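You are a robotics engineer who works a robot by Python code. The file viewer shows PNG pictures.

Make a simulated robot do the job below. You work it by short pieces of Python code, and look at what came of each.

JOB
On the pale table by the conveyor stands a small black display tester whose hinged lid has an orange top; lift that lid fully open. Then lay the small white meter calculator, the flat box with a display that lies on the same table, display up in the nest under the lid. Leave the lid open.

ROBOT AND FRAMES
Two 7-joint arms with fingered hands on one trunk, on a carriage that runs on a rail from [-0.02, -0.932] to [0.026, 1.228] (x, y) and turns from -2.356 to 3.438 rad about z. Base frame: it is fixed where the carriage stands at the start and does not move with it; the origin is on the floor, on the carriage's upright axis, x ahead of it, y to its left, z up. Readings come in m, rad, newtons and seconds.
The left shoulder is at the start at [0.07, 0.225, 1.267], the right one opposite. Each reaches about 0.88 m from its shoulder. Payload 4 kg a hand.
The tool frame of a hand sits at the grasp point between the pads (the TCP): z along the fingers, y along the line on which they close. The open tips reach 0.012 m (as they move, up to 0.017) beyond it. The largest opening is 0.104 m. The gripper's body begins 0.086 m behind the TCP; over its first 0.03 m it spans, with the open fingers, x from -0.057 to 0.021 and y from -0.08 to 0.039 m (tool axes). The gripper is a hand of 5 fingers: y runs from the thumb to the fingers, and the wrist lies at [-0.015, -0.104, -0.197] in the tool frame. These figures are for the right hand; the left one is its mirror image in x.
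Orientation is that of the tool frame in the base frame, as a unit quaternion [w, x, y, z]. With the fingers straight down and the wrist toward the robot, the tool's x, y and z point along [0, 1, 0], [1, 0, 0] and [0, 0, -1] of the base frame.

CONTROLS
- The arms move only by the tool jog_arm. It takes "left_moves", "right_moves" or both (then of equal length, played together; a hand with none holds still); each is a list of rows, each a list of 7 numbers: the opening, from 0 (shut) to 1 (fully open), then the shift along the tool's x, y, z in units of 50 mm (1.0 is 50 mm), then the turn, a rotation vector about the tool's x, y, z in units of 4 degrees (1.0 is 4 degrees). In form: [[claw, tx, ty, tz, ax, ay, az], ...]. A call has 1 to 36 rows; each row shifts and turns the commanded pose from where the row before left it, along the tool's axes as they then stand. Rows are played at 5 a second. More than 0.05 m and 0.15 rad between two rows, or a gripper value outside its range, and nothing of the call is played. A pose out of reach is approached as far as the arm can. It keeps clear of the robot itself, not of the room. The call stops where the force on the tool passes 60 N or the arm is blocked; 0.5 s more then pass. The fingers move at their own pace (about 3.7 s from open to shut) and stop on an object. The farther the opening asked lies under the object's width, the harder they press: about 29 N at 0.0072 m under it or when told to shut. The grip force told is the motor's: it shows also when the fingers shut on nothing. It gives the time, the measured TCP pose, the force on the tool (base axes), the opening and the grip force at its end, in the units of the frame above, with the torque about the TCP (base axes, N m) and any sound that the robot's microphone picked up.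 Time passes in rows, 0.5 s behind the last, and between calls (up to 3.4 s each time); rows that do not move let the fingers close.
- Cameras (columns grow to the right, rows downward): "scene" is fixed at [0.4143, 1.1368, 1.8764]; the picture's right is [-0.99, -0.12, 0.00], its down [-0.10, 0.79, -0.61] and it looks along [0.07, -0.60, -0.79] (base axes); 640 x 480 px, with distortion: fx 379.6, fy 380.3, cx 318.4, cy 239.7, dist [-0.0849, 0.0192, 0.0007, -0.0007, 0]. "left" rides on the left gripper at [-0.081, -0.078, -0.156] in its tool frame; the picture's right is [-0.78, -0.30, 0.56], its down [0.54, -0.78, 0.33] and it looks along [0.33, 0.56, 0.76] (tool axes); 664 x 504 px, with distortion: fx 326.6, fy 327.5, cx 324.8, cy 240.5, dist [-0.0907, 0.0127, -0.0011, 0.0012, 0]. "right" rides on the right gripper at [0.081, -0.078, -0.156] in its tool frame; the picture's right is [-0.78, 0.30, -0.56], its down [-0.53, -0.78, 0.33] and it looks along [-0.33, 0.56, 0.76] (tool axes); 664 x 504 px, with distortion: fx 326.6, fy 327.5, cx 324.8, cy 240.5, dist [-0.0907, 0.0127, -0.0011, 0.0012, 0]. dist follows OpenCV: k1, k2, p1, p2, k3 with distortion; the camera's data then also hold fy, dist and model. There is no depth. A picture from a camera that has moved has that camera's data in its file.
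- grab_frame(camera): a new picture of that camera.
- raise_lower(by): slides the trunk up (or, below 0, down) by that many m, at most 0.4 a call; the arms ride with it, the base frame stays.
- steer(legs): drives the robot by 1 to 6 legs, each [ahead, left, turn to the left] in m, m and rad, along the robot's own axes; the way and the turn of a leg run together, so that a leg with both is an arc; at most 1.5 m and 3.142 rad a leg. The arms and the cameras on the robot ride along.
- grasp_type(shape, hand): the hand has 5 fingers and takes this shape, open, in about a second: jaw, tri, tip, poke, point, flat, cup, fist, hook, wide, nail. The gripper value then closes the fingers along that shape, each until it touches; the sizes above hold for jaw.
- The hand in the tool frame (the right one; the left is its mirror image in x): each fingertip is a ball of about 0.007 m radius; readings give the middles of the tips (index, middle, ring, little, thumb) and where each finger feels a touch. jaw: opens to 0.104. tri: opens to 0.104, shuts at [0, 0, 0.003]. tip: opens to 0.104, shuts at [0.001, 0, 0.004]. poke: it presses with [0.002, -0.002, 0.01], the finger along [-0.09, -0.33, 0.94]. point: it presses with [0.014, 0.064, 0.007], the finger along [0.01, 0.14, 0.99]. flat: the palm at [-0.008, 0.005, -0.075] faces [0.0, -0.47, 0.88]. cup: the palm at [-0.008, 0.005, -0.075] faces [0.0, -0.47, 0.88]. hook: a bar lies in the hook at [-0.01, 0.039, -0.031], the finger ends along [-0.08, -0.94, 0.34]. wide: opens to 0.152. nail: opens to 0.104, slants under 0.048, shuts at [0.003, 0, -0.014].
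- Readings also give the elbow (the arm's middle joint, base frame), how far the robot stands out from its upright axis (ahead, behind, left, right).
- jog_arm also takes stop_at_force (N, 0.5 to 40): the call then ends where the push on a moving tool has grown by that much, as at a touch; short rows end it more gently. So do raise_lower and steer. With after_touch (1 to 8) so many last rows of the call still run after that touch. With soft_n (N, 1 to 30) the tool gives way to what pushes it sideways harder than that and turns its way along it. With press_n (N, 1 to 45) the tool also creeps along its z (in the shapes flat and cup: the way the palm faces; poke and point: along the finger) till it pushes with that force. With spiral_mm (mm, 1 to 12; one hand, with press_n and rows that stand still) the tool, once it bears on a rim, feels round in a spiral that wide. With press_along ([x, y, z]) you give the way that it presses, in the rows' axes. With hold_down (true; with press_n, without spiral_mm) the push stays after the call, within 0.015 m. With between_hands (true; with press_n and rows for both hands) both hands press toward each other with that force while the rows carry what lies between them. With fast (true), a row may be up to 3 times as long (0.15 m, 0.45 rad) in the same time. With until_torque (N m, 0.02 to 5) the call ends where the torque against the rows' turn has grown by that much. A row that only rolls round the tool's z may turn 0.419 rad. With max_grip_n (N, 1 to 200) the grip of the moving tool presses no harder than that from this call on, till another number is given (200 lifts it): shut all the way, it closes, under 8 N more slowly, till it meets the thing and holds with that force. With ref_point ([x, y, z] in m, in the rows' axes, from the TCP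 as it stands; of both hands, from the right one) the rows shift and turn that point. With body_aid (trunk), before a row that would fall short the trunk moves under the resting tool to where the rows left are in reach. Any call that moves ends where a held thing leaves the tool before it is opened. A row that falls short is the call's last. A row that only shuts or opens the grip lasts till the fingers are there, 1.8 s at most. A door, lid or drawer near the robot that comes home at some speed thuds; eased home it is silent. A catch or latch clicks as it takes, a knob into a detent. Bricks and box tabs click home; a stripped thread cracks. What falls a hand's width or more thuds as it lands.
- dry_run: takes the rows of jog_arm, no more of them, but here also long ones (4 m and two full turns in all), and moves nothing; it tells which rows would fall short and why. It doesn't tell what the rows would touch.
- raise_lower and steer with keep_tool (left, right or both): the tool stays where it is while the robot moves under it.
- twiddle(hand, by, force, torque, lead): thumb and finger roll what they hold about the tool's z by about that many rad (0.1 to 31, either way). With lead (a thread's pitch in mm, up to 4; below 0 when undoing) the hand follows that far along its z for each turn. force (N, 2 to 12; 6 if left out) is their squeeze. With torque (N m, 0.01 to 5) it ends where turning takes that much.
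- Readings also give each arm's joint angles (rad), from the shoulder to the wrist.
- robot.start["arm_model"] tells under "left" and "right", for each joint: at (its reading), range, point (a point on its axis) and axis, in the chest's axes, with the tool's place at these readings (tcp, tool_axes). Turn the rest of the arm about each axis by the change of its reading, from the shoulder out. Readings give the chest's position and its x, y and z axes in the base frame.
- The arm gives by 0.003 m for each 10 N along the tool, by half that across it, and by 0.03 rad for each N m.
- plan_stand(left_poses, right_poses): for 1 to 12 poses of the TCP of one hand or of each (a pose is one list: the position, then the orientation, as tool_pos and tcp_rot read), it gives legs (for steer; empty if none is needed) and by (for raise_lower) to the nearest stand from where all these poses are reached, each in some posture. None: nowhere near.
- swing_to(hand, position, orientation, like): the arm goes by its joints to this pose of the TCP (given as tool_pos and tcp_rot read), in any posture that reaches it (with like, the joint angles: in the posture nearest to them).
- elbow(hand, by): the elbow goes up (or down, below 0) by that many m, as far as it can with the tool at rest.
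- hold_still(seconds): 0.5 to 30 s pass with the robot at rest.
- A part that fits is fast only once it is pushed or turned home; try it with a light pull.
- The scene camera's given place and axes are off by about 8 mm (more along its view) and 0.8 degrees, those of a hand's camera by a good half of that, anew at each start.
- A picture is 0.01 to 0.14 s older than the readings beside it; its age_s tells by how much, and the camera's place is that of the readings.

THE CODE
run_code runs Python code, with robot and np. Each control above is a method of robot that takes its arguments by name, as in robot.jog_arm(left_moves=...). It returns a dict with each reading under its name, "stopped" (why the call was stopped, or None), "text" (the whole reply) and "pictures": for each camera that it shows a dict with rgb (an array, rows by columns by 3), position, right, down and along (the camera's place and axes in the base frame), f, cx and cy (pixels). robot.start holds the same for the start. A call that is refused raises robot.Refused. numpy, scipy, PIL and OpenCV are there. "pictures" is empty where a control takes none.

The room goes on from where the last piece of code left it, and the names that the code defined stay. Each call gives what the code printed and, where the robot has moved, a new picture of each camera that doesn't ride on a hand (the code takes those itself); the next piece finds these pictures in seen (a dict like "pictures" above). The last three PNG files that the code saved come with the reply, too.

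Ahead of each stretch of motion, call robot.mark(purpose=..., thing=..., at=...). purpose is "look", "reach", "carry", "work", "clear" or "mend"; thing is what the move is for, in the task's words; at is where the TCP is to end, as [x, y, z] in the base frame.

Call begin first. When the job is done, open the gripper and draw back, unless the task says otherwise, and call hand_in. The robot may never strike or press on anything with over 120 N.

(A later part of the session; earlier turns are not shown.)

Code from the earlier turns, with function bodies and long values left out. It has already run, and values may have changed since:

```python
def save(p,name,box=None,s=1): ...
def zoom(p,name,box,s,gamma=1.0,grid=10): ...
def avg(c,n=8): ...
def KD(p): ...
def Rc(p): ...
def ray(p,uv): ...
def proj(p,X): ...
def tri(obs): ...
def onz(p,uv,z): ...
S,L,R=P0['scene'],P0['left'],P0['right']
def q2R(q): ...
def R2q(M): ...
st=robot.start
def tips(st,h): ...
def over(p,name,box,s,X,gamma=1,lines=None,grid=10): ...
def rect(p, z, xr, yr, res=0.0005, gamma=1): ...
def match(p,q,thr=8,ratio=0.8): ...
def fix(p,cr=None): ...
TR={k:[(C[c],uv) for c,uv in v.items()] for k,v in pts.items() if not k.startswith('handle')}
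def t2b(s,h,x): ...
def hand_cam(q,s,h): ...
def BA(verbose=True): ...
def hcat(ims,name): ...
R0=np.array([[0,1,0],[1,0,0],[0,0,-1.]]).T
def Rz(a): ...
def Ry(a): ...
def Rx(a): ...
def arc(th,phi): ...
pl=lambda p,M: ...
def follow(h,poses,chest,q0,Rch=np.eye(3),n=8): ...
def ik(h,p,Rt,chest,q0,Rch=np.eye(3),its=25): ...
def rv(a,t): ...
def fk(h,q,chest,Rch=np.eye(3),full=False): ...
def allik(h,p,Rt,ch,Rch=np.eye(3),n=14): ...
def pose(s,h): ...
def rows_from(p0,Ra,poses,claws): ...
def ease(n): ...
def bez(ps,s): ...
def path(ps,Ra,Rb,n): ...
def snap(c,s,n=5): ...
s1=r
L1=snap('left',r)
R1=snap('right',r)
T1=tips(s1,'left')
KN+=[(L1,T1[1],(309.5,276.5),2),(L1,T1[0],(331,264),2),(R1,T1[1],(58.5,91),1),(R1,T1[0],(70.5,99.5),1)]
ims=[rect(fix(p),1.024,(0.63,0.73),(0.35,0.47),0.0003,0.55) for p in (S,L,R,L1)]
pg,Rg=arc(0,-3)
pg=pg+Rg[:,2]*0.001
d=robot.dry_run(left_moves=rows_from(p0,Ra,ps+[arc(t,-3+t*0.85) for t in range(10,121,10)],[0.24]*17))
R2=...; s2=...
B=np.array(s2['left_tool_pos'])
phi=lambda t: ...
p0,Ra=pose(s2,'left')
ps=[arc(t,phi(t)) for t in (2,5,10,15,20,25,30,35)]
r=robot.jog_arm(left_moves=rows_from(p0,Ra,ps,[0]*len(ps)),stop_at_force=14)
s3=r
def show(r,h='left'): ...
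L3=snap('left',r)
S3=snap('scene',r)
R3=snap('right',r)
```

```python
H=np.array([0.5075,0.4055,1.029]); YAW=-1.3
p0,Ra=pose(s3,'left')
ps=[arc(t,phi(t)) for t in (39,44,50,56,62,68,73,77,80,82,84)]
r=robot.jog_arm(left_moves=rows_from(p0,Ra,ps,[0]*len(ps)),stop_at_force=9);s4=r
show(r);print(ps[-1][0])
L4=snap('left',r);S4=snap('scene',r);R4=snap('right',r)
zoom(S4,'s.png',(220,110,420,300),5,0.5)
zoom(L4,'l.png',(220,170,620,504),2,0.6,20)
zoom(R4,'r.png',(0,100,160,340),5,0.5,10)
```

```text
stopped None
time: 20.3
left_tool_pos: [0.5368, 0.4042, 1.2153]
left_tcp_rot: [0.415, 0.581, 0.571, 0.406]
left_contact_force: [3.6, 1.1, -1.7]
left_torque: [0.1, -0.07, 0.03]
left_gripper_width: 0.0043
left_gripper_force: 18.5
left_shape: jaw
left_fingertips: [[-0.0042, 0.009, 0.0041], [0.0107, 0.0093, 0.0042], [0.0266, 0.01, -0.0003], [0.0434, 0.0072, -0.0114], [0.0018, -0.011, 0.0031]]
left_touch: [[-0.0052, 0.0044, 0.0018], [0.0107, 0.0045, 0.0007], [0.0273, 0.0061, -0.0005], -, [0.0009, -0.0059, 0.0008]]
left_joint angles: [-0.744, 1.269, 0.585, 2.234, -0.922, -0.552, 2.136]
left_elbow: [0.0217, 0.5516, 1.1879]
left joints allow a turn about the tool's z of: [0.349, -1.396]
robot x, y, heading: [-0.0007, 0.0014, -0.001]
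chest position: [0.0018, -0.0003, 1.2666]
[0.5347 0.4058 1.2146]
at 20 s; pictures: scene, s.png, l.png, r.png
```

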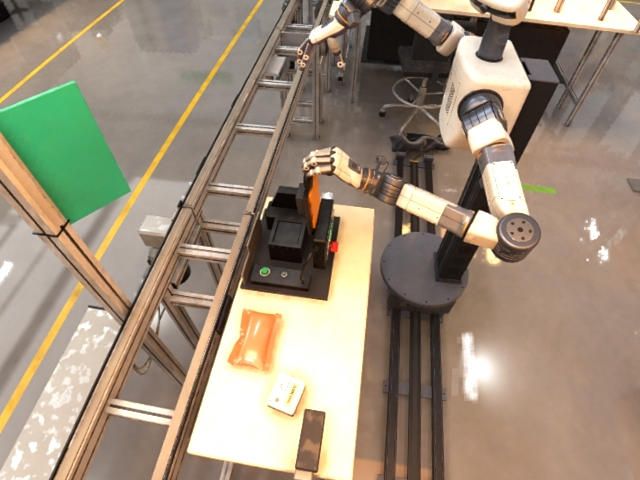

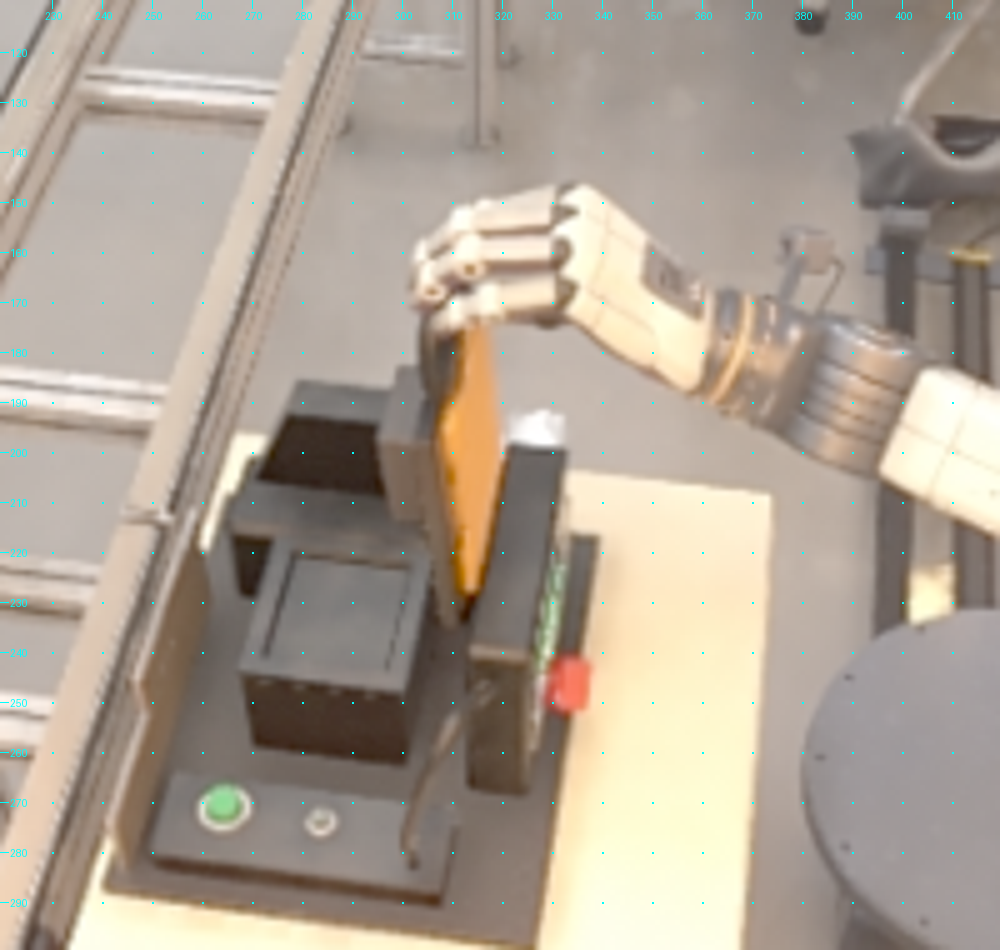

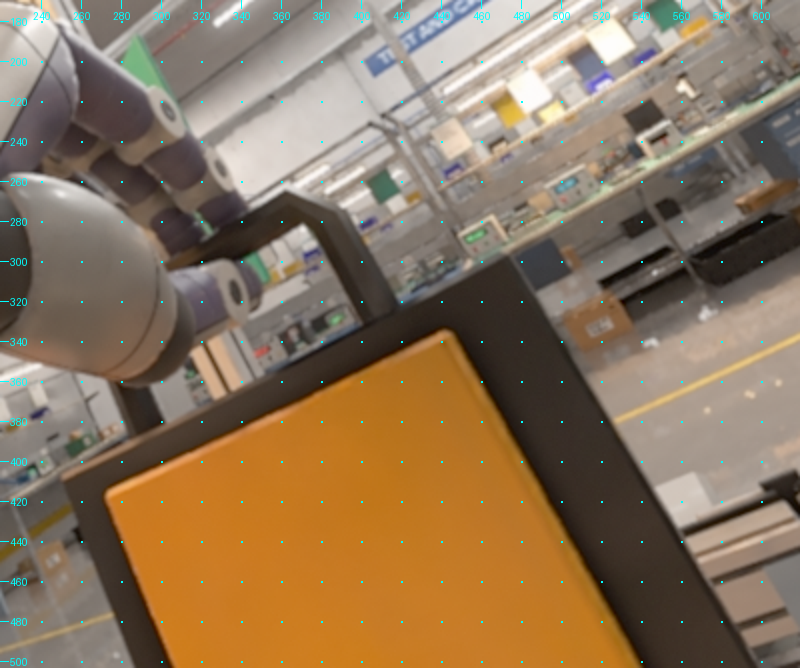

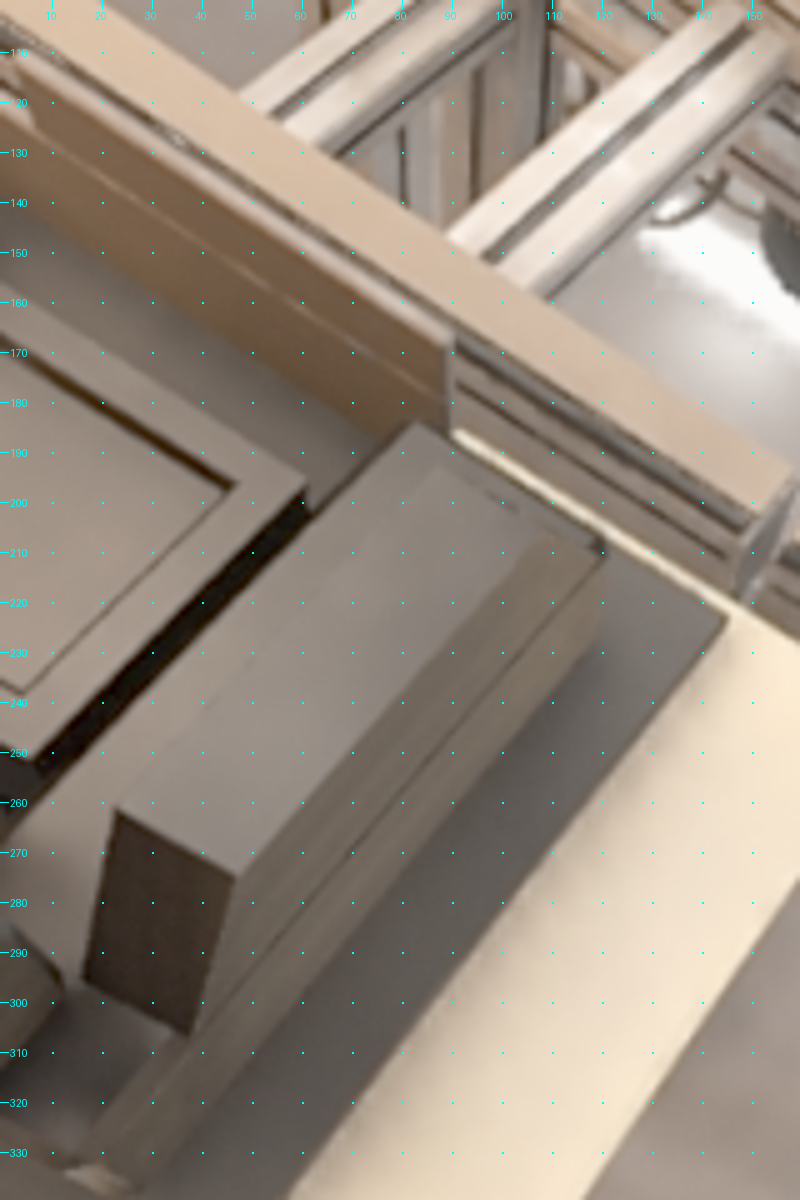

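```python
p0,Ra=pose(s4,'left')
off=p0-arc(84,0)[0]; off[2]=0
ps=[(arc(t,0)[0]+off*[0.5,1,1],arc(t,phi(84)+0.7*(t-84))[1]) for t in np.arange(85,121,1.0)]
rows=rows_from(p0,Ra,ps,[0]*len(ps))
d=robot.dry_run(left_moves=rows);print(d['text'])
if d['text'].startswith('every row'):
    r=robot.jog_arm(left_moves=rows,stop_at_force=5);s5=r
    show(r)
    v=np.array(r['left_tool_pos'])-H;print('angle',np.degrees(np.arctan2(v[2],v[0])-np.arctan2(B[2]-H[2],B[0]-H[0])),np.hypot(v[0],v[2]))
    L5=snap('left',r);S5=snap('scene',r);R5=snap('right',r)
    zoom(S5,'s.png',(220,110,420,300),5,0.5)
    zoom(L5,'l.png',(220,170,620,504),2,0.6,20)
```

```text
every row is in reach
left fingertips at the last pose, as now bent (base frame): [[0.421, 0.403, 1.204], [0.421, 0.419, 1.204], [0.418, 0.435, 1.205], [0.406, 0.451, 1.2], [0.422, 0.409, 1.184]]
stopped stopped in row 12 (left hand): the force on the tool changed by as much as was asked; the commanded pose now lies on the row's line, as far along as the tool got
time: 23.1
left_tool_pos: [0.5034, 0.4048, 1.2159]
left_tcp_rot: [0.446, 0.557, 0.545, 0.441]
left_contact_force: [0.9, -0.4, -1.7]
left_torque: [0.13, 0.01, 0.04]
left_gripper_width: 0.0046
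left_gripper_force: 18.1
left_shape: jaw
left_fingertips: [[-0.0061, 0.0088, 0.0038], [0.0107, 0.0093, 0.0042], [0.0263, 0.0109, 0.0005], [0.0434, 0.0072, -0.0114], [-0.0002, -0.0103, 0.0017]]
left_touch: [[-0.0056, 0.0044, -0.0005], [0.0113, 0.0046, 0.001], [0.0268, 0.0057, -0.0015], [0.0454, 0.0049, -0.0065], [0.0008, -0.0049, -0.0003]]
left_joint angles: [-0.682, 1.07, 0.534, 2.267, -1.237, -0.492, 2.279]
left_elbow: [-0.0125, 0.5254, 1.1361]
left joints allow a turn about the tool's z of: [0.698, -2.443]
robot x, y, heading: [-0.0007, 0.0014, -0.001]
chest position: [0.0008, 0.0003, 1.2666]
stopped in row 12 (left hand): the force on the tool changed by as much as was asked; the commanded pose now lies on the row's line, as far along as the tool got
angle 93.57904376072067 0.1869449651635476
at 23 s; pictures: scene, s.png, l.png
```

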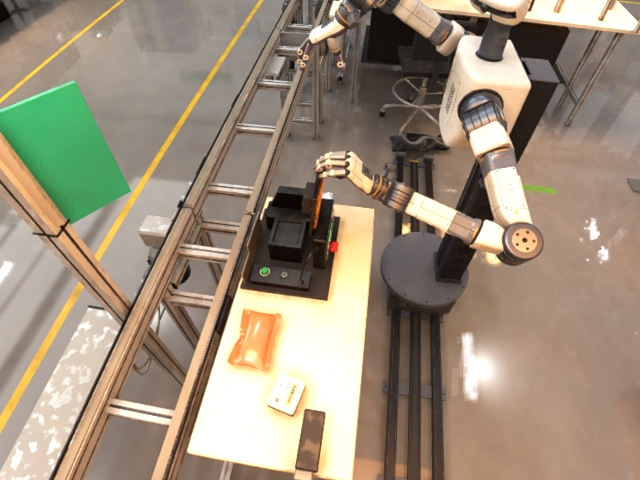

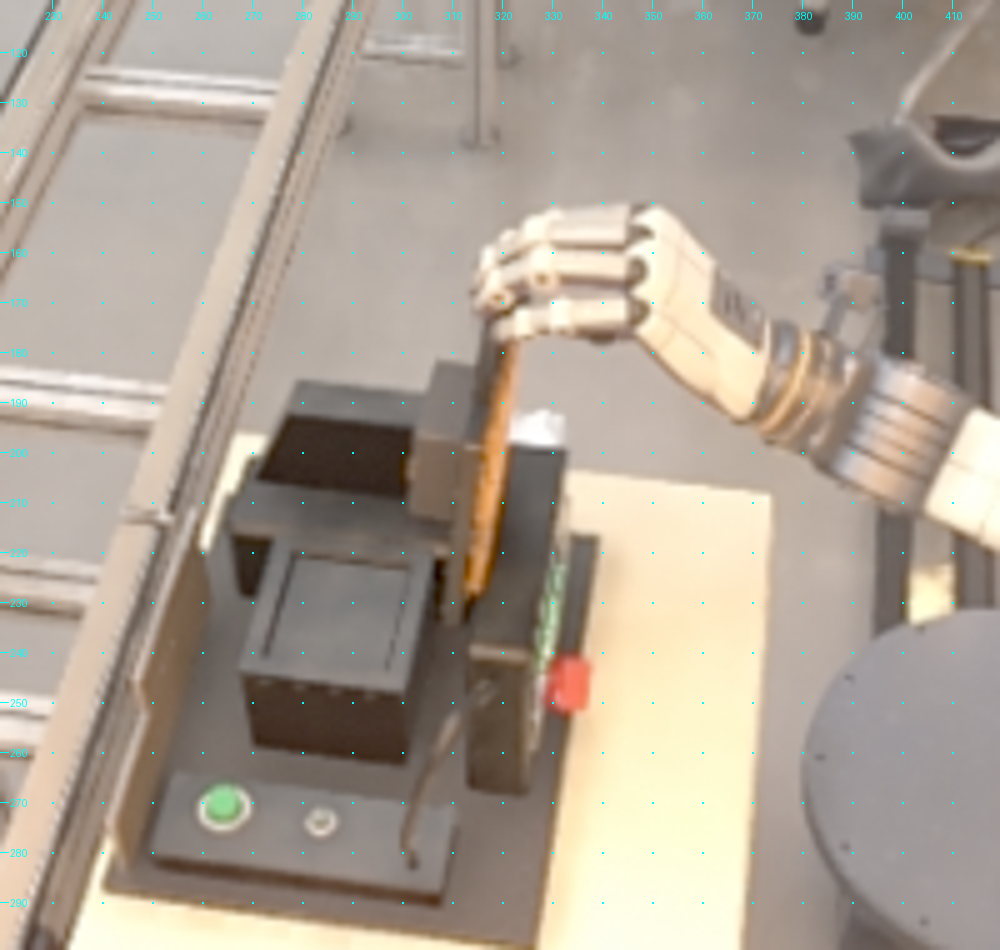

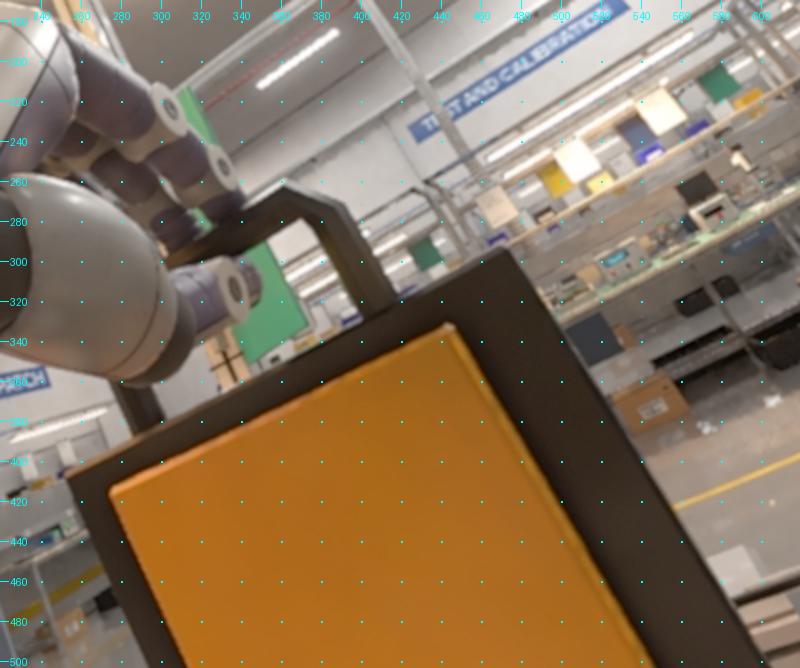

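```python
def ang(r):
    v=np.array(r['left_tool_pos'])-H;return np.degrees(np.arctan2(v[2],v[0])-np.arctan2(B[2]-H[2],B[0]-H[0])),np.hypot(v[0],v[2])
p0,Ra=pose(s5,'left');t0=ang(s5)[0]
off=p0-arc(t0,0)[0]
ps=[(arc(t,0)[0]+off,arc(t,phi(84)+0.7*(t-84))[1]) for t in t0+np.arange(1,31,1.0)]
rows=rows_from(p0,Ra,ps,[0]*len(ps))
r=robot.jog_arm(left_moves=rows,stop_at_force=9);s6=r
show(r);print(ang(r))
L6=snap('left',r);S6=snap('scene',r);R6=snap('right',r)
zoom(S6,'s.png',(220,110,420,300),5,0.5)
zoom(L6,'l.png',(220,170,620,504),2,0.6,20)
```

```text
stopped stopped in row 3 (left hand): the force on the tool changed by as much as was asked; the commanded pose now lies on the row's line, as far along as the tool got
time: 24.1
left_tool_pos: [0.5031, 0.4049, 1.2158]
left_tcp_rot: [0.455, 0.553, 0.537, 0.447]
left_contact_force: [4.0, -1.9, -1.5]
left_torque: [0.12, 0.02, 0.09]
left_gripper_width: 0.0048
left_gripper_force: 17.7
left_shape: jaw
left_fingertips: [[-0.0061, 0.0088, 0.0038], [0.0107, 0.0093, 0.0042], [0.0263, 0.0109, 0.0005], [0.0434, 0.0072, -0.0114], [0.0002, -0.0087, 0.0018]]
left_touch: [[-0.0073, 0.0046, 0.0013], [0.0108, 0.0052, 0.0012], [0.027, 0.0058, -0.0011], [0.0451, 0.0048, -0.006], [-0.0008, -0.0052, 0.0]]
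left_joint angles: [-0.649, 1.04, 0.508, 2.253, -1.33, -0.478, 2.346]
left_elbow: [-0.018, 0.5249, 1.1258]
left joints allow a turn about the tool's z of: [0.698, -2.269]
robot x, y, heading: [-0.0007, 0.0014, -0.001]
chest position: [0.0014, 0.0007, 1.2686]
stopped in row 3 (left hand): the force on the tool changed by as much as was asked; the commanded pose now lies on the row's line, as far along as the tool got
(np.float64(93.67168544038832), np.float64(0.1868518129427703))
at 24 s; pictures: scene, s.png, l.png
```

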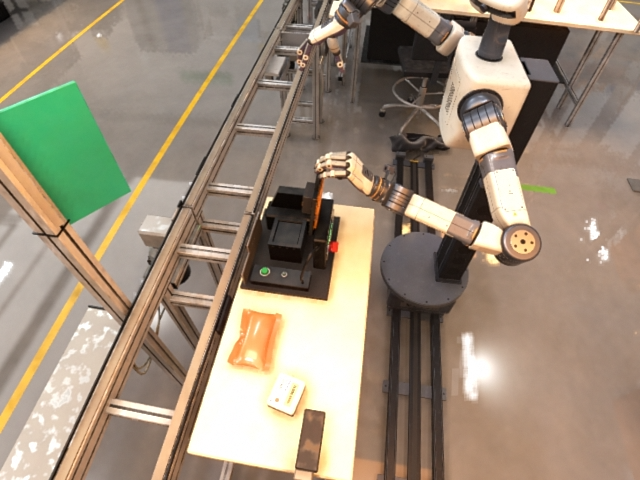

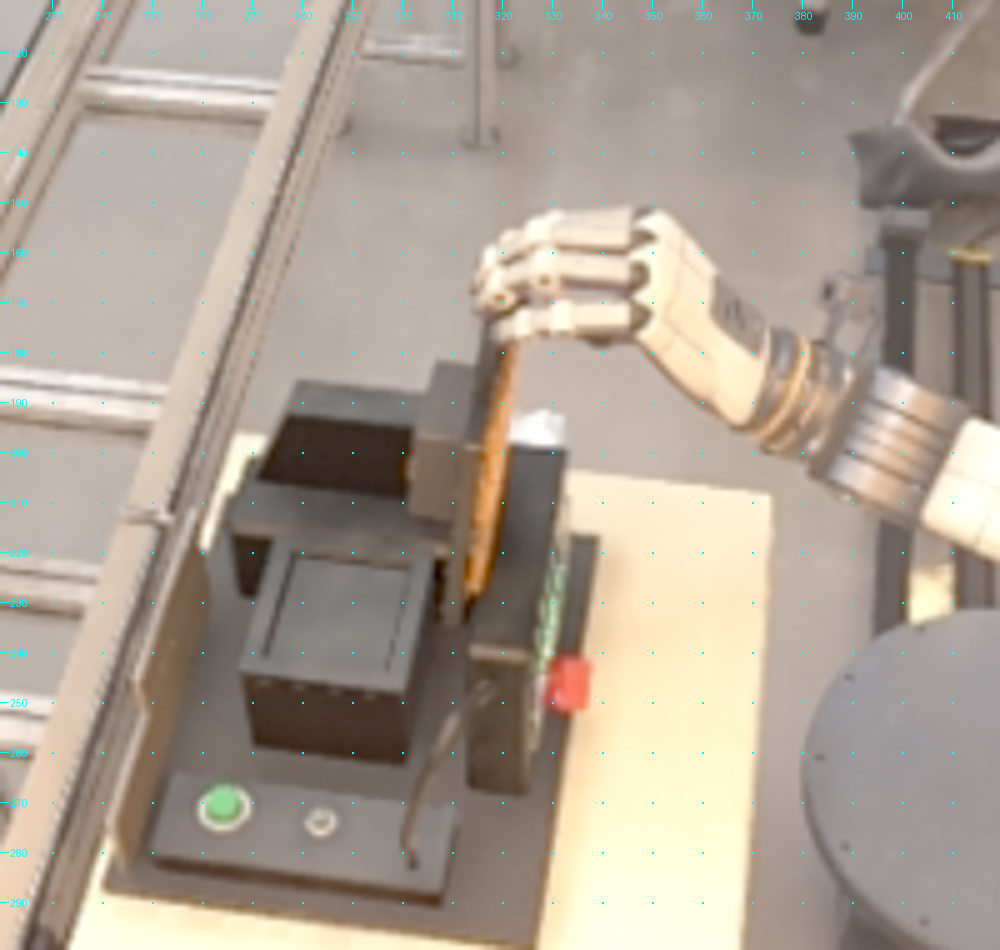

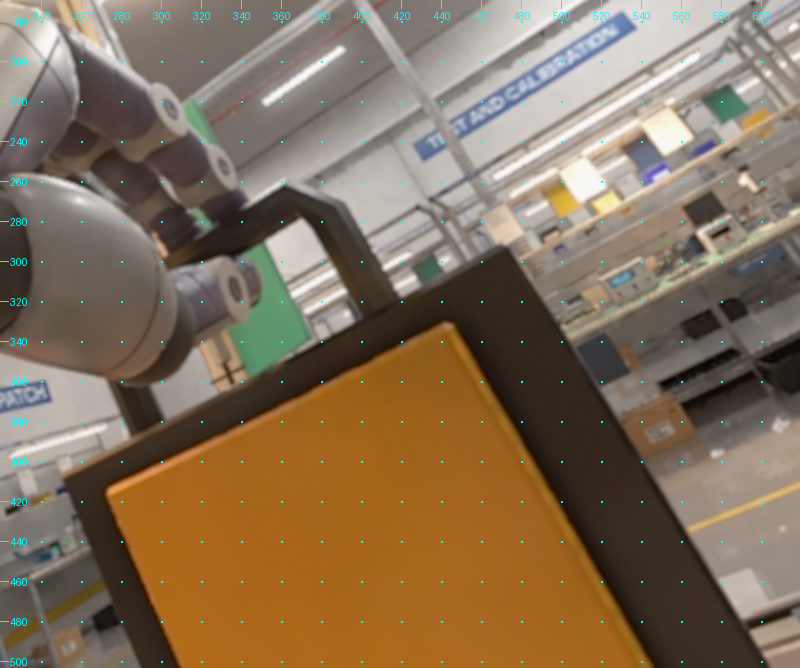

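```python
p0,Ra=pose(s6,'left'); pe=p0-Ra[:,2]*0.055
ps=[(p0,Ra)]+path([p0,pe],Ra,Ra,5)
rows=rows_from(p0,Ra,ps,[0.24]*len(ps))
d=robot.dry_run(left_moves=rows);print(d['text'])
if d['text'].startswith('every row'):
    robot.mark(purpose='clear',thing='handle of the tester lid',at=[float(x) for x in pe])
    r=robot.jog_arm(left_moves=rows);s7=r;show(r)
    L7=snap('left',r);S7=snap('scene',r,12);R7=snap('right',r,8)
    zoom(S7,'s.png',(250,150,350,270),10,0.45)
    zoom(R7,'r.png',(0,150,100,270),9,0.6,10)
    zoom(L7,'l.png',(220,170,620,504),2,0.6,20)
```

```text
every row is in reach
left fingertips at the last pose, as now bent (base frame): [[0.453, 0.402, 1.234], [0.453, 0.419, 1.234], [0.45, 0.435, 1.236], [0.438, 0.451, 1.234], [0.448, 0.408, 1.217]]
stopped None
time: 27.6
left_tool_pos: [0.4464, 0.4075, 1.2269]
left_tcp_rot: [0.46, 0.548, 0.536, 0.447]
left_contact_force: [0.3, 0.1, 0.0]
left_torque: [-0.02, -0.01, -0.04]
left_gripper_width: 0.0259
left_gripper_force: 0.1
left_shape: jaw
left_fingertips: [[-0.006, 0.0193, 0.0033], [0.0105, 0.0189, 0.0039], [0.0274, 0.02, -0.0001], [0.0425, 0.0218, -0.0122], [0.0001, -0.0198, 0.0037]]
left_joint angles: [-0.812, 0.848, 0.719, 2.381, -1.436, -0.351, 2.447]
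left_elbow: [-0.0718, 0.4906, 1.1076]
left joints allow a turn about the tool's z of: [0.524, -0.524]
robot x, y, heading: [-0.0007, 0.0014, -0.001]
chest position: [0.0005, -0.0004, 1.2665]
at 28 s; pictures: scene, s.png, r.png, l.png
```

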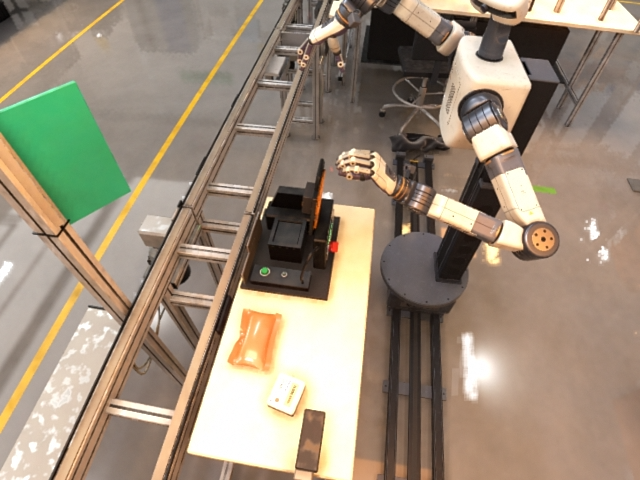

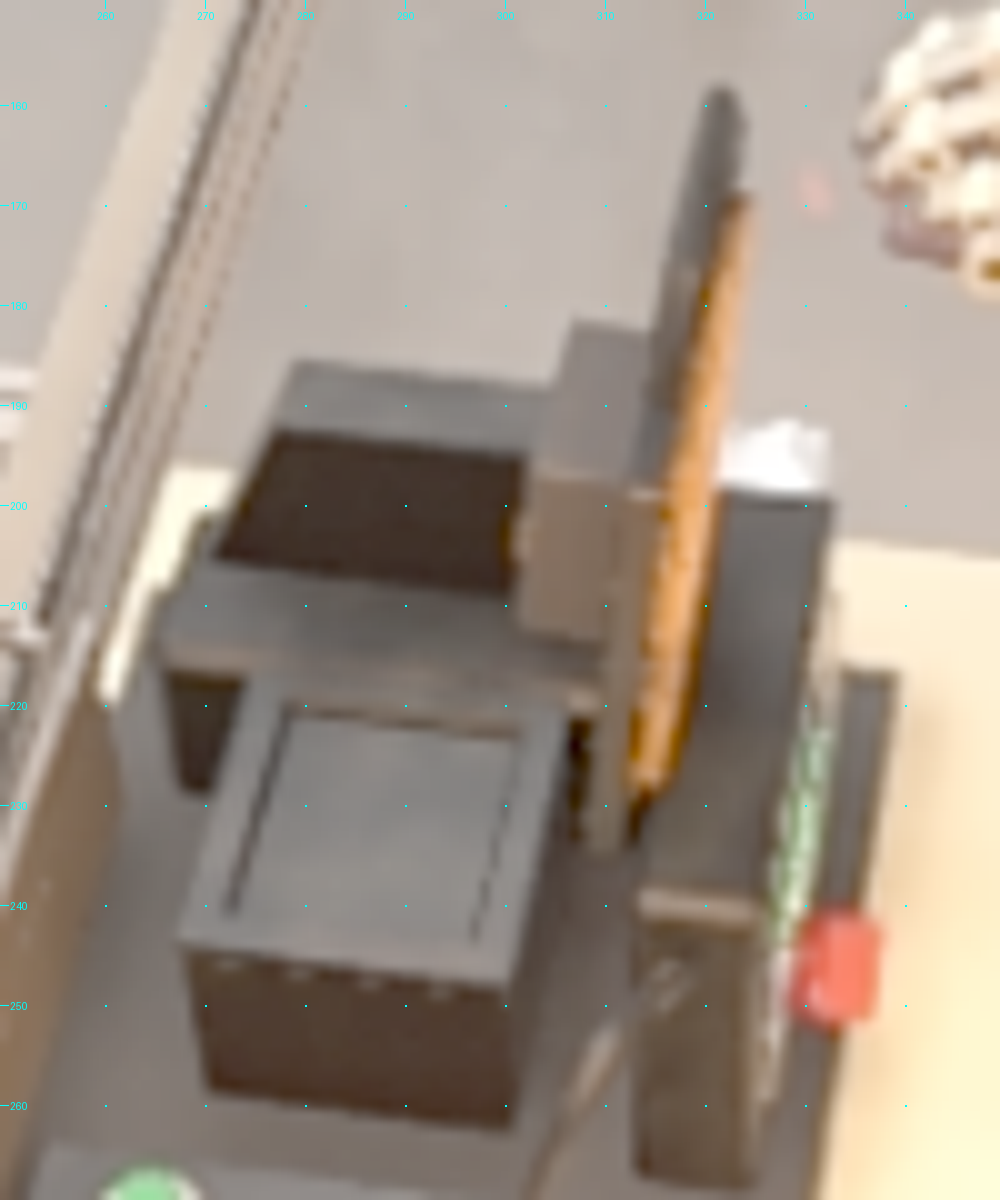

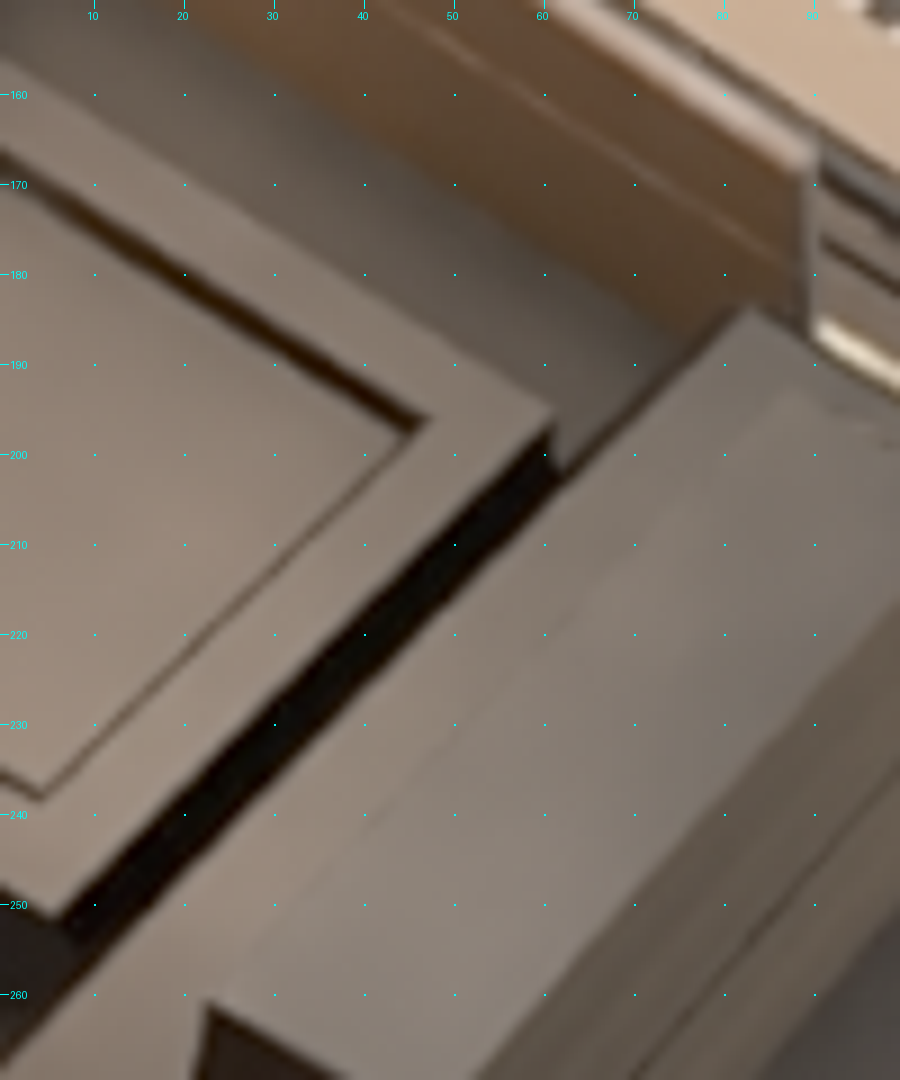

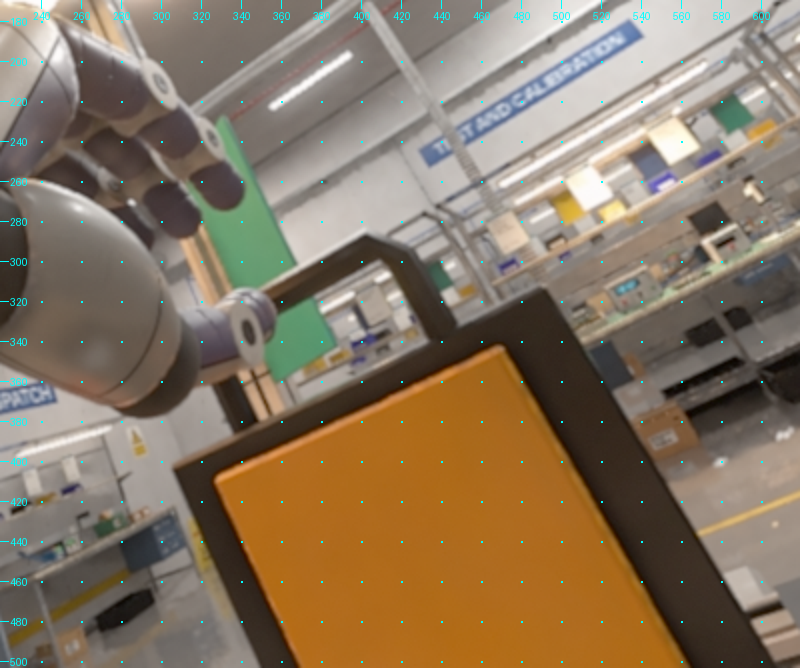

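```python
Sf=fix(S7);Rf=fix(R7)
print('pocket far right',tri([(Sf,(278.2,219.8)),(Rf,(47.3,196))]))
print('pocket near right',tri([(Sf,(301.6,222.3)),(Rf,(4,238.5))]))
for uv in [(272.3,241),(296.8,243.8),(278.2,219.8),(301.6,222.3),(267.5,244.3),(300.3,248)]: print(onz(Sf,uv,0.953))
print(onz(Rf,(61.5,195),0.953),onz(Rf,(5.5,251.5),0.953))
def ony(p,uv,y):
    o,d=ray(p,uv); return o+d*(y-o[1])/d[1]
for w in (0.03,0.035,0.04): print(w,ony(Sf,(302,196),0.41+w),ony(Sf,(307,181.5),0.41-w),ony(Sf,(301.5,212),0.41+w))
print('lid corner',ony(Sf,(312.5,198.5),0.484),ony(Sf,(308.5,234),0.484))
print('tall block',tri([(Sf,(277,192.5)),(fix(L),(484,144)),(Rf,(87,193))]))
over(Sf,'s.png',(290,140,350,210),10,[np.array(s6['left_tool_pos'])+[0,y,0] for y in (-0.03,0,0.04)],0.5)
def Rgr(yaw,al=15,be=3): return Rz(yaw)@Ry(al)@Rx(-be)@Rz(-90)@R0
print(Rgr(0))
lp=[([0.526,0.879,0.885],Rgr(-13.6)),([0.526,0.879,0.97],Rgr(-13.6)),([0.598,0.41,1.02],Rgr(-1.3)),([0.598,0.41,0.965],Rgr(-1.3))]
print(robot.plan_stand(left_poses=[pl(*x) for x in lp])['text'])
for d in (0.5,):
    ch=np.array([0.0213*d,d,1.2665])
    for x in lp: print(allik('left',*x,ch))
    print(allik('right',*pose(s7,'right'),ch))
```

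```text
pocket far right (array([0.6345, 0.3784, 0.9594]), [[-0.2, -0.1], [-0.4, 0.4]])
pocket near right (array([0.5578, 0.3796, 0.96  ]), [[0.2, 0.0], [0.4, -0.4]])
[0.6367 0.4591 0.953 ]
[0.5608 0.4597 0.953 ]
[0.6352 0.3733 0.953 ]
[0.5595 0.3737 0.953 ]
[0.6487 0.4733 0.953 ]
[0.5477 0.4738 0.953 ]
[0.6496 0.368  0.953 ] [0.5452 0.3698 0.953 ]
0.03 [0.5423 0.44   1.143 ] [0.5378 0.38   1.1396] [0.5456 0.44   1.0783]
0.035 [0.5414 0.445  1.1483] [0.5386 0.375  1.1348] [0.5447 0.445  1.084 ]
0.04 [0.5405 0.45   1.1535] [0.5395 0.37   1.1299] [0.5437 0.45   1.0898]
lid corner [0.5076 0.484  1.184 ] [0.52   0.484  1.0384]
tall block (array([0.6437, 0.3231, 1.0252]), [[-0.2, -0.1], [0.2, 0.3], [-0.2, -0.0]])
[[ 0.9659  0.0135 -0.2585]
 [ 0.     -0.9986 -0.0523]
 [-0.2588  0.0506 -0.9646]]
legs: [[0.0114, 0.5328, 0.0], [0.0, 0.0, -0.524]]
by: -0.1
[(np.float64(0.31), array([ 1.12,  0.79, -1.34,  0.8 ,  2.03, -1.69, -1.77]), array([0.31, 0.95, 1.16])), (np.float64(0.41), array([ 1.27,  0.8 , -1.7 ,  0.8 , -0.86,  1.6 ,  1.31]), array([0.32, 0.95, 1.19]))]
[(np.float64(0.26), array([ 1.29,  0.9 , -1.43,  0.98,  2.13, -1.74, -1.64]), array([0.3 , 0.98, 1.21])), (np.float64(0.36), array([ 1.47,  0.89, -1.8 ,  0.98, -0.8 ,  1.65,  1.43]), array([0.31, 0.98, 1.24]))]
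[(np.float64(0.45), array([ 1.33,  0.04, -1.24,  0.82,  1.86, -1.35, -0.83]), array([0.41, 0.72, 1.19])), (np.float64(0.47), array([ 1.43,  0.06, -1.5 ,  0.82, -1.02,  1.25,  2.26]), array([0.42, 0.73, 1.22]))]
[(np.float64(0.42), array([ 1.25,  0.02, -1.26,  0.74,  1.85, -1.3 , -0.93]), array([0.41, 0.71, 1.17])), (np.float64(0.43), array([ 1.4 ,  0.03, -1.67,  0.74, -0.86,  1.16,  2.13]), array([0.42, 0.72, 1.21]))]
[(np.float64(0.4), array([ 2.08,  1.2 , -1.41,  1.66,  1.52, -1.61,  0.46]), array([ 0.2 , -0.03,  1.34])), (np.float64(0.32), array([ 2.02,  1.2 , -1.33,  1.66, -1.64,  1.63, -2.69]), array([ 0.21, -0.03,  1.33])), (np.float64(0.28), array([-0.3 ,  2.06,  0.71,  1.66, -1.3 ,  1.26, -2.72]), array([ 0.15, -0.02,  1.43]))]
at 28 s; pictures: scene, s.png
```

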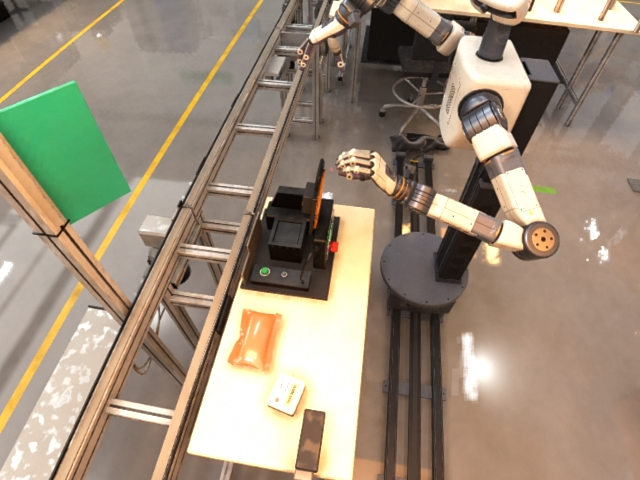

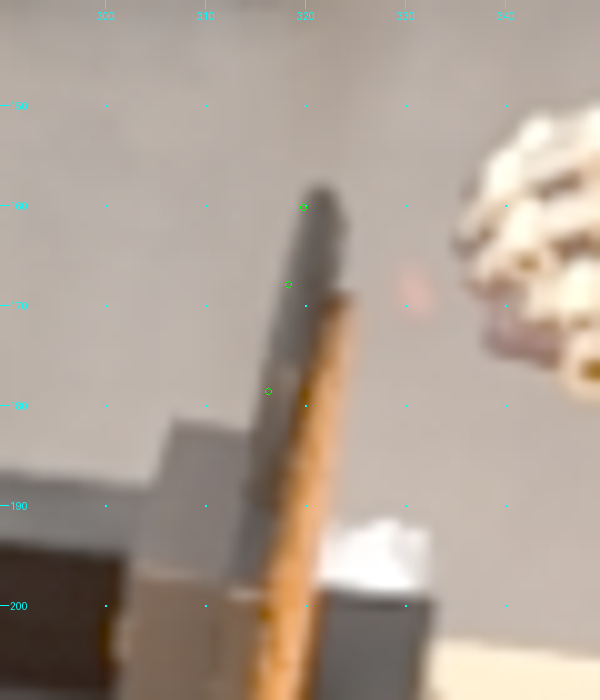

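```python
CAM={'left':np.array([-0.0853,-0.0853,-0.166]),'right':np.array([0.0853,-0.0853,-0.166])}
def segd(c,a,b):
    t=np.clip((c-a)@(b-a)/((b-a)@(b-a)),0,1);return np.linalg.norm(c-a-t*(b-a))
def swivel(h,p,Rt,d,hd,z,angs=(-30,0,20,40,60,80,100,120)):
    sg=1 if h=='left' else -1
    Rch=Rz(hd);sh=np.array([0.0213*d,d,z])+Rch@[0.07,0.225*sg,0]
    w=np.array(p)+Rt@[0.015*sg,-0.104,-0.197];c=np.array(p)+Rt@CAM[h]
    D=np.linalg.norm(w-sh);u=(w-sh)/D;l1,l2=0.3406,0.3206
    if D>l1+l2: return D,None
    a=(D*D+l1*l1-l2*l2)/2/D;r_=np.sqrt(l1*l1-a*a)
    dn=np.array([0,0,-1.]);dn-=u*(dn@u);dn/=np.linalg.norm(dn);out=np.cross(u,dn)*sg
    return round(D,3),np.round([segd(c,sh+a*u+r_*(np.cos(np.radians(t))*dn+np.sin(np.radians(t))*out),w) for t in angs],3)
for al,be in((0,0),(15,3),(11,4)):
    print('tilt',al,be)
    for d,hd,z in((0.533,0,1.2665),(0.533,-15,1.2665),(0.533,-30,1.2665),(0.533,-30,1.1665),(0.65,-30,1.2665),(0.65,-40,1.2665),(0.72,-45,1.2665),(0.75,0,1.2665)):
        print(d,hd,z,*swivel('left',[0.526,0.879,0.885],Rgr(-13.6,al,be),d,hd,z),*swivel('left',[0.598,0.422,0.975],Rgr(-1.3,al,be),d,hd,z))
    lp=[([0.526,0.879,0.885],Rgr(-13.6,al,be)),([0.526,0.879,0.94],Rgr(-13.6,al,be)),([0.598,0.422,1.01],Rgr(-1.3,al,be)),([0.598,0.422,0.97],Rgr(-1.3,al,be))]
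    for sub in (lp,lp[:2],lp[2:]): print(robot.plan_stand(left_poses=[pl(*x) for x in sub])['text'].replace('\n',' '))
def Rgr2(yaw,al=15,be=3): return Rz(yaw)@Ry(al)@Rx(be)@Rz(90)@R0
rp=[([0.526,0.879,0.885],Rgr2(-13.6)),([0.526,0.879,0.94],Rgr2(-13.6)),([0.598,0.422,1.01],Rgr2(-1.3)),([0.598,0.422,0.97],Rgr2(-1.3))]
for sub in (rp,rp[:2],rp[2:]): print('right',robot.plan_stand(right_poses=[pl(*x) for x in sub])['text'].replace('\n',' '))
```

```text
tilt 0 0
0.533 0 1.2665 0.562 [0.072 0.048 0.031 0.022 0.033 0.05  0.067 0.081] 0.59 [0.033 0.055 0.069 0.081 0.089 0.095 0.098 0.1  ]
0.533 -15 1.2665 0.526 [0.081 0.055 0.035 0.02  0.029 0.049 0.068 0.084] 0.529 [0.025 0.056 0.074 0.087 0.096 0.101 0.104 0.105]
0.533 -30 1.2665 0.509 [0.09  0.065 0.045 0.027 0.029 0.048 0.068 0.085] 0.472 [0.024 0.057 0.076 0.09  0.099 0.104 0.106 0.106]
0.533 -30 1.1665 0.482 [0.091 0.068 0.046 0.022 0.008 0.032 0.056 0.076] 0.462 [0.042 0.068 0.083 0.093 0.1   0.103 0.105 0.105]
0.65 -30 1.2665 0.453 [0.079 0.047 0.021 0.007 0.034 0.059 0.079 0.093] 0.523 [0.04  0.07  0.085 0.096 0.103 0.106 0.107 0.107]
0.65 -40 1.2665 0.445 [0.086 0.055 0.03  0.005 0.028 0.054 0.076 0.092] 0.485 [0.036 0.069 0.086 0.097 0.104 0.106 0.107 0.107]
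0.72 -45 1.2665 0.415 [0.08  0.047 0.02  0.011 0.038 0.063 0.083 0.097] 0.505 [0.045 0.075 0.09  0.1   0.105 0.107 0.107 0.107]
0.75 0 1.2665 0.513 [0.04  0.007 0.018 0.04  0.06  0.076 0.088 0.096] 0.7007887442950932 None
legs: [[0.0114, 0.5328, 0.0], [0.0, 0.0, -0.262]] by: 0.0
legs: [[0.0118, 0.5505, 0.0]] by: -0.1
legs: [[0.0034, 0.158, 0.0], [0.0, 0.0, -0.262]] by: 0.0
tilt 15 3
0.533 0 1.2665 0.61 [0.063 0.045 0.031 0.019 0.017 0.028 0.042 0.055] 0.634 [0.041 0.055 0.063 0.071 0.076 0.079 0.081 0.081]
0.533 -15 1.2665 0.572 [0.075 0.054 0.037 0.019 0.011 0.026 0.044 0.06 ] 0.574 [0.037 0.061 0.073 0.082 0.089 0.093 0.095 0.095]
0.533 -30 1.2665 0.552 [0.085 0.065 0.047 0.028 0.014 0.025 0.044 0.063] 0.517 [0.04  0.065 0.078 0.088 0.094 0.098 0.1   0.101]
0.533 -30 1.1665 0.524 [0.09  0.073 0.056 0.037 0.015 0.009 0.031 0.051] 0.506 [0.058 0.077 0.087 0.093 0.097 0.1   0.1   0.099]
0.65 -30 1.2665 0.501 [0.076 0.051 0.032 0.016 0.022 0.041 0.059 0.075] 0.562 [0.049 0.073 0.085 0.093 0.099 0.102 0.103 0.102]
0.65 -40 1.2665 0.492 [0.082 0.059 0.038 0.017 0.015 0.035 0.056 0.073] 0.525 [0.048 0.074 0.087 0.096 0.101 0.104 0.105 0.104]
0.72 -45 1.2665 0.463 [0.078 0.053 0.035 0.023 0.03  0.048 0.066 0.081] 0.542 [0.054 0.079 0.091 0.098 0.103 0.105 0.105 0.105]
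0.75 0 1.2665 0.566 [0.035 0.019 0.021 0.032 0.046 0.058 0.068 0.076] 0.7354489032000675 None
legs: [[0.0114, 0.5328, 0.0], [0.0, 0.0, -0.524]] by: -0.1
legs: [[0.0124, 0.5788, 0.0], [0.0, 0.0, -0.262]] by: -0.1
legs: [[0.0044, 0.204, 0.0], [0.0, 0.0, -0.524]] by: 0.0
tilt 11 4
0.533 0 1.2665 0.601 [0.065 0.046 0.031 0.019 0.021 0.034 0.048 0.062] 0.621 [0.038 0.055 0.066 0.074 0.081 0.085 0.087 0.088]
0.533 -15 1.2665 0.564 [0.077 0.055 0.037 0.019 0.016 0.032 0.051 0.067] 0.56 [0.034 0.06  0.073 0.084 0.091 0.096 0.098 0.099]
0.533 -30 1.2665 0.546 [0.086 0.065 0.046 0.027 0.018 0.031 0.051 0.068] 0.504 [0.036 0.063 0.077 0.088 0.096 0.1   0.102 0.103]
0.533 -30 1.1665 0.518 [0.09  0.071 0.054 0.033 0.009 0.014 0.037 0.058] 0.492 [0.054 0.075 0.086 0.093 0.098 0.101 0.102 0.101]
0.65 -30 1.2665 0.492 [0.076 0.05  0.029 0.011 0.023 0.045 0.064 0.08 ] 0.549 [0.047 0.073 0.085 0.095 0.1   0.103 0.104 0.104]
0.65 -40 1.2665 0.484 [0.083 0.058 0.036 0.012 0.016 0.039 0.061 0.078] 0.512 [0.044 0.073 0.087 0.096 0.102 0.105 0.106 0.106]
0.72 -45 1.2665 0.454 [0.079 0.052 0.031 0.018 0.03  0.051 0.07  0.085] 0.529 [0.052 0.078 0.091 0.099 0.104 0.106 0.106 0.106]
0.75 0 1.2665 0.554 [0.036 0.016 0.019 0.033 0.049 0.062 0.073 0.082] 0.7227021687610213 None
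legs: [[0.0109, 0.5103, 0.0], [0.0, 0.0, -0.524]] by: -0.1
legs: [[0.0118, 0.5505, 0.0], [0.0, 0.0, -0.262]] by: -0.1
legs: [[0.0037, 0.174, 0.0], [0.0, 0.0, -0.524]] by: 0.0
right legs: [[0.0118, 0.5505, 0.0], [0.0, 0.0, 0.524]] by: -0.1
right legs: [[0.0139, 0.649, 0.0], [0.0, 0.0, 0.262]] by: -0.1
right legs: [[0.006, 0.279, 0.0], [0.0, 0.0, 0.524]] by: 0.0
at 28 s; pictures: scene
```

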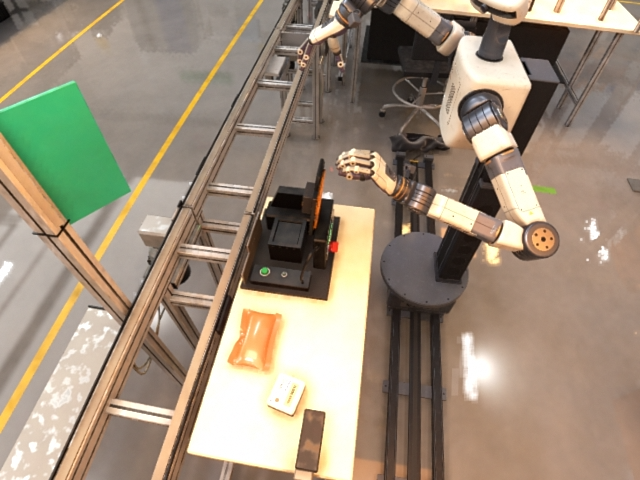

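```python
def b2t(s,h,X):
    p,M=pose(s,h);return (np.array(X)-p)@M
for n,uv,x in (('pip',(344.7,151.3),0.051),('dip',(338.7,157.3),0.05),('mcp',(354,138),0.052),('palm',(372,134),0.056),('palm2',(386,128),0.056)):
    print(n,b2t(st,'left',ony(fix(S),uv,0.5137+x)))
def tri_tool(obs,h='left'):
    A=np.zeros((3,3));b=np.zeros(3)
    for p,uv in obs:
        o,d=ray(fix(p),uv);pp,M=pose(p['st'],h);o=(o-pp)@M;d=d@M;Q=np.eye(3)-np.outer(d,d);A+=Q;b+=Q@o
    return np.linalg.solve(A,b)
cc=tri_tool([(R1,(69.5,64)),(R2,(66,128.5)),(S4,(381,160)),(S5,(390,167.5))]);print('cam box',cc);CAM['left']=cc
def boxd(X,lo,hi): return np.linalg.norm(np.maximum(0,np.maximum(np.array(lo)-X,X-np.array(hi))),axis=-1)
def chain(ps,n=8): return np.vstack([np.linspace(a,b,n) for a,b in zip(ps,ps[1:])])
little=chain(np.array([[0.0425,0.0565,-0.019],[0.043,0.037,-0.04],[0.043,0.018,-0.07],[0.043,-0.03,-0.105]]))
for al,be,off in ((0,4,0),(5,4,0),(8,4,0),(8,4,0.006),(10,4,0.006),(12,4,0.006),(15,3,0.006),(15,3,0.01)):
    Rp=Rgr(166.4,al,be);pp=np.array([0.524,0.879,0.884])+Rz(-13.6)@[off,0,0]
    Rn=Rgr(-1.3,al,be);pn=np.array([0.5965-off,0.422,0.976]);c=pn+Rn@cc
    print(al,be,off,'bar %.3f'%(boxd(pp+little@Rp.T,[0.42,0.925,0.92],[0.468,1.05,0.952]).min()-0.01),'lid %.3f'%(boxd(c,[0.495,0.335,1.03],[0.513,0.484,1.185])-0.018),'block %.3f'%(boxd(c,[0.5,0.378,1.08],[0.545,0.443,1.145])-0.018),c)
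for d in (0.4,0.45):
    print(d,swivel('left',pp,Rgr(166.4,10,4),d,0,1.2665),[swivel('left',pn,Rgr(-1.3,10,4),d,hd,1.2665) for hd in (-25,)])
    print(allik('left',pp,Rgr(166.4,10,4),np.array([0.0213*d,d,1.2665])))
    print(allik('left',pn,Rgr(-1.3,10,4),np.array([0.0213*d,d,1.2665]),Rz(-25)))
```

```text
pip [ 0.0509  0.0351 -0.0534]
dip [ 0.0499  0.0458 -0.0366]
mcp [ 0.0519  0.0199 -0.087 ]
palm [ 0.0559 -0.0115 -0.1024]
palm2 [ 0.0558 -0.0343 -0.1179]
cam box [-0.0863 -0.0881 -0.1746]
0 4 0 bar 0.012 lid 0.022 block 0.063 [0.5124 0.524  1.144 ]
5 4 0 bar 0.008 lid 0.024 block 0.063 [0.5274 0.5236 1.1509]
8 4 0 bar 0.006 lid 0.028 block 0.063 [0.5367 0.5234 1.1544]
8 4 0.006 bar 0.012 lid 0.025 block 0.063 [0.5307 0.5234 1.1544]
10 4 0.006 bar 0.010 lid 0.028 block 0.063 [0.5369 0.5233 1.1565]
12 4 0.006 bar 0.009 lid 0.031 block 0.063 [0.5433 0.5231 1.1583]
15 3 0.006 bar 0.007 lid 0.036 block 0.061 [0.5532 0.52   1.1623]
15 3 0.01 bar 0.010 lid 0.033 block 0.061 [0.5492 0.52   1.1623]
0.4 (np.float64(0.455), array([0.105, 0.105, 0.105, 0.105, 0.105, 0.105, 0.105, 0.105])) [(np.float64(0.483), array([0.046, 0.056, 0.066, 0.074, 0.082, 0.088, 0.092, 0.094]))]
[(np.float64(0.55), array([ 0.82,  1.15, -1.22,  1.75,  0.49, -1.46,  2.14]), array([0.2 , 0.93, 1.17])), (np.float64(0.33), array([ 1.27,  1.16, -1.8 ,  1.75, -2.53,  1.36, -0.83]), array([0.22, 0.93, 1.22]))]
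[(np.float64(0.89), array([ 0.94,  1.08, -1.03,  1.63,  1.9 , -1.12, -0.78]), array([0.42, 0.78, 1.17])), (np.float64(0.75), array([ 1.51,  1.12, -1.81,  1.63, -0.91,  0.88,  2.21]), array([0.44, 0.78, 1.25]))]
0.45 (np.float64(0.44), array([0.105, 0.105, 0.105, 0.105, 0.105, 0.105, 0.105, 0.105])) [(np.float64(0.488), array([0.043, 0.059, 0.071, 0.08 , 0.088, 0.093, 0.096, 0.097]))]
[(np.float64(0.42), array([ 0.2 ,  0.17,  0.15,  1.81, -0.46, -1.59,  1.13]), array([0.17, 0.74, 0.94])), (np.float64(0.35), array([ 1.31,  1.08, -1.86,  1.81, -2.51,  1.46, -0.73]), array([0.25, 0.97, 1.22]))]
[(np.float64(0.82), array([ 0.87,  0.93, -0.89,  1.6 ,  1.74, -1.19, -0.66]), array([0.44, 0.79, 1.14])), (np.float64(0.7), array([ 1.52,  1.01, -1.82,  1.6 , -0.94,  0.82,  2.3 ]), array([0.46, 0.79, 1.25]))]
at 28 s; pictures: none, as the robot has not moved
```

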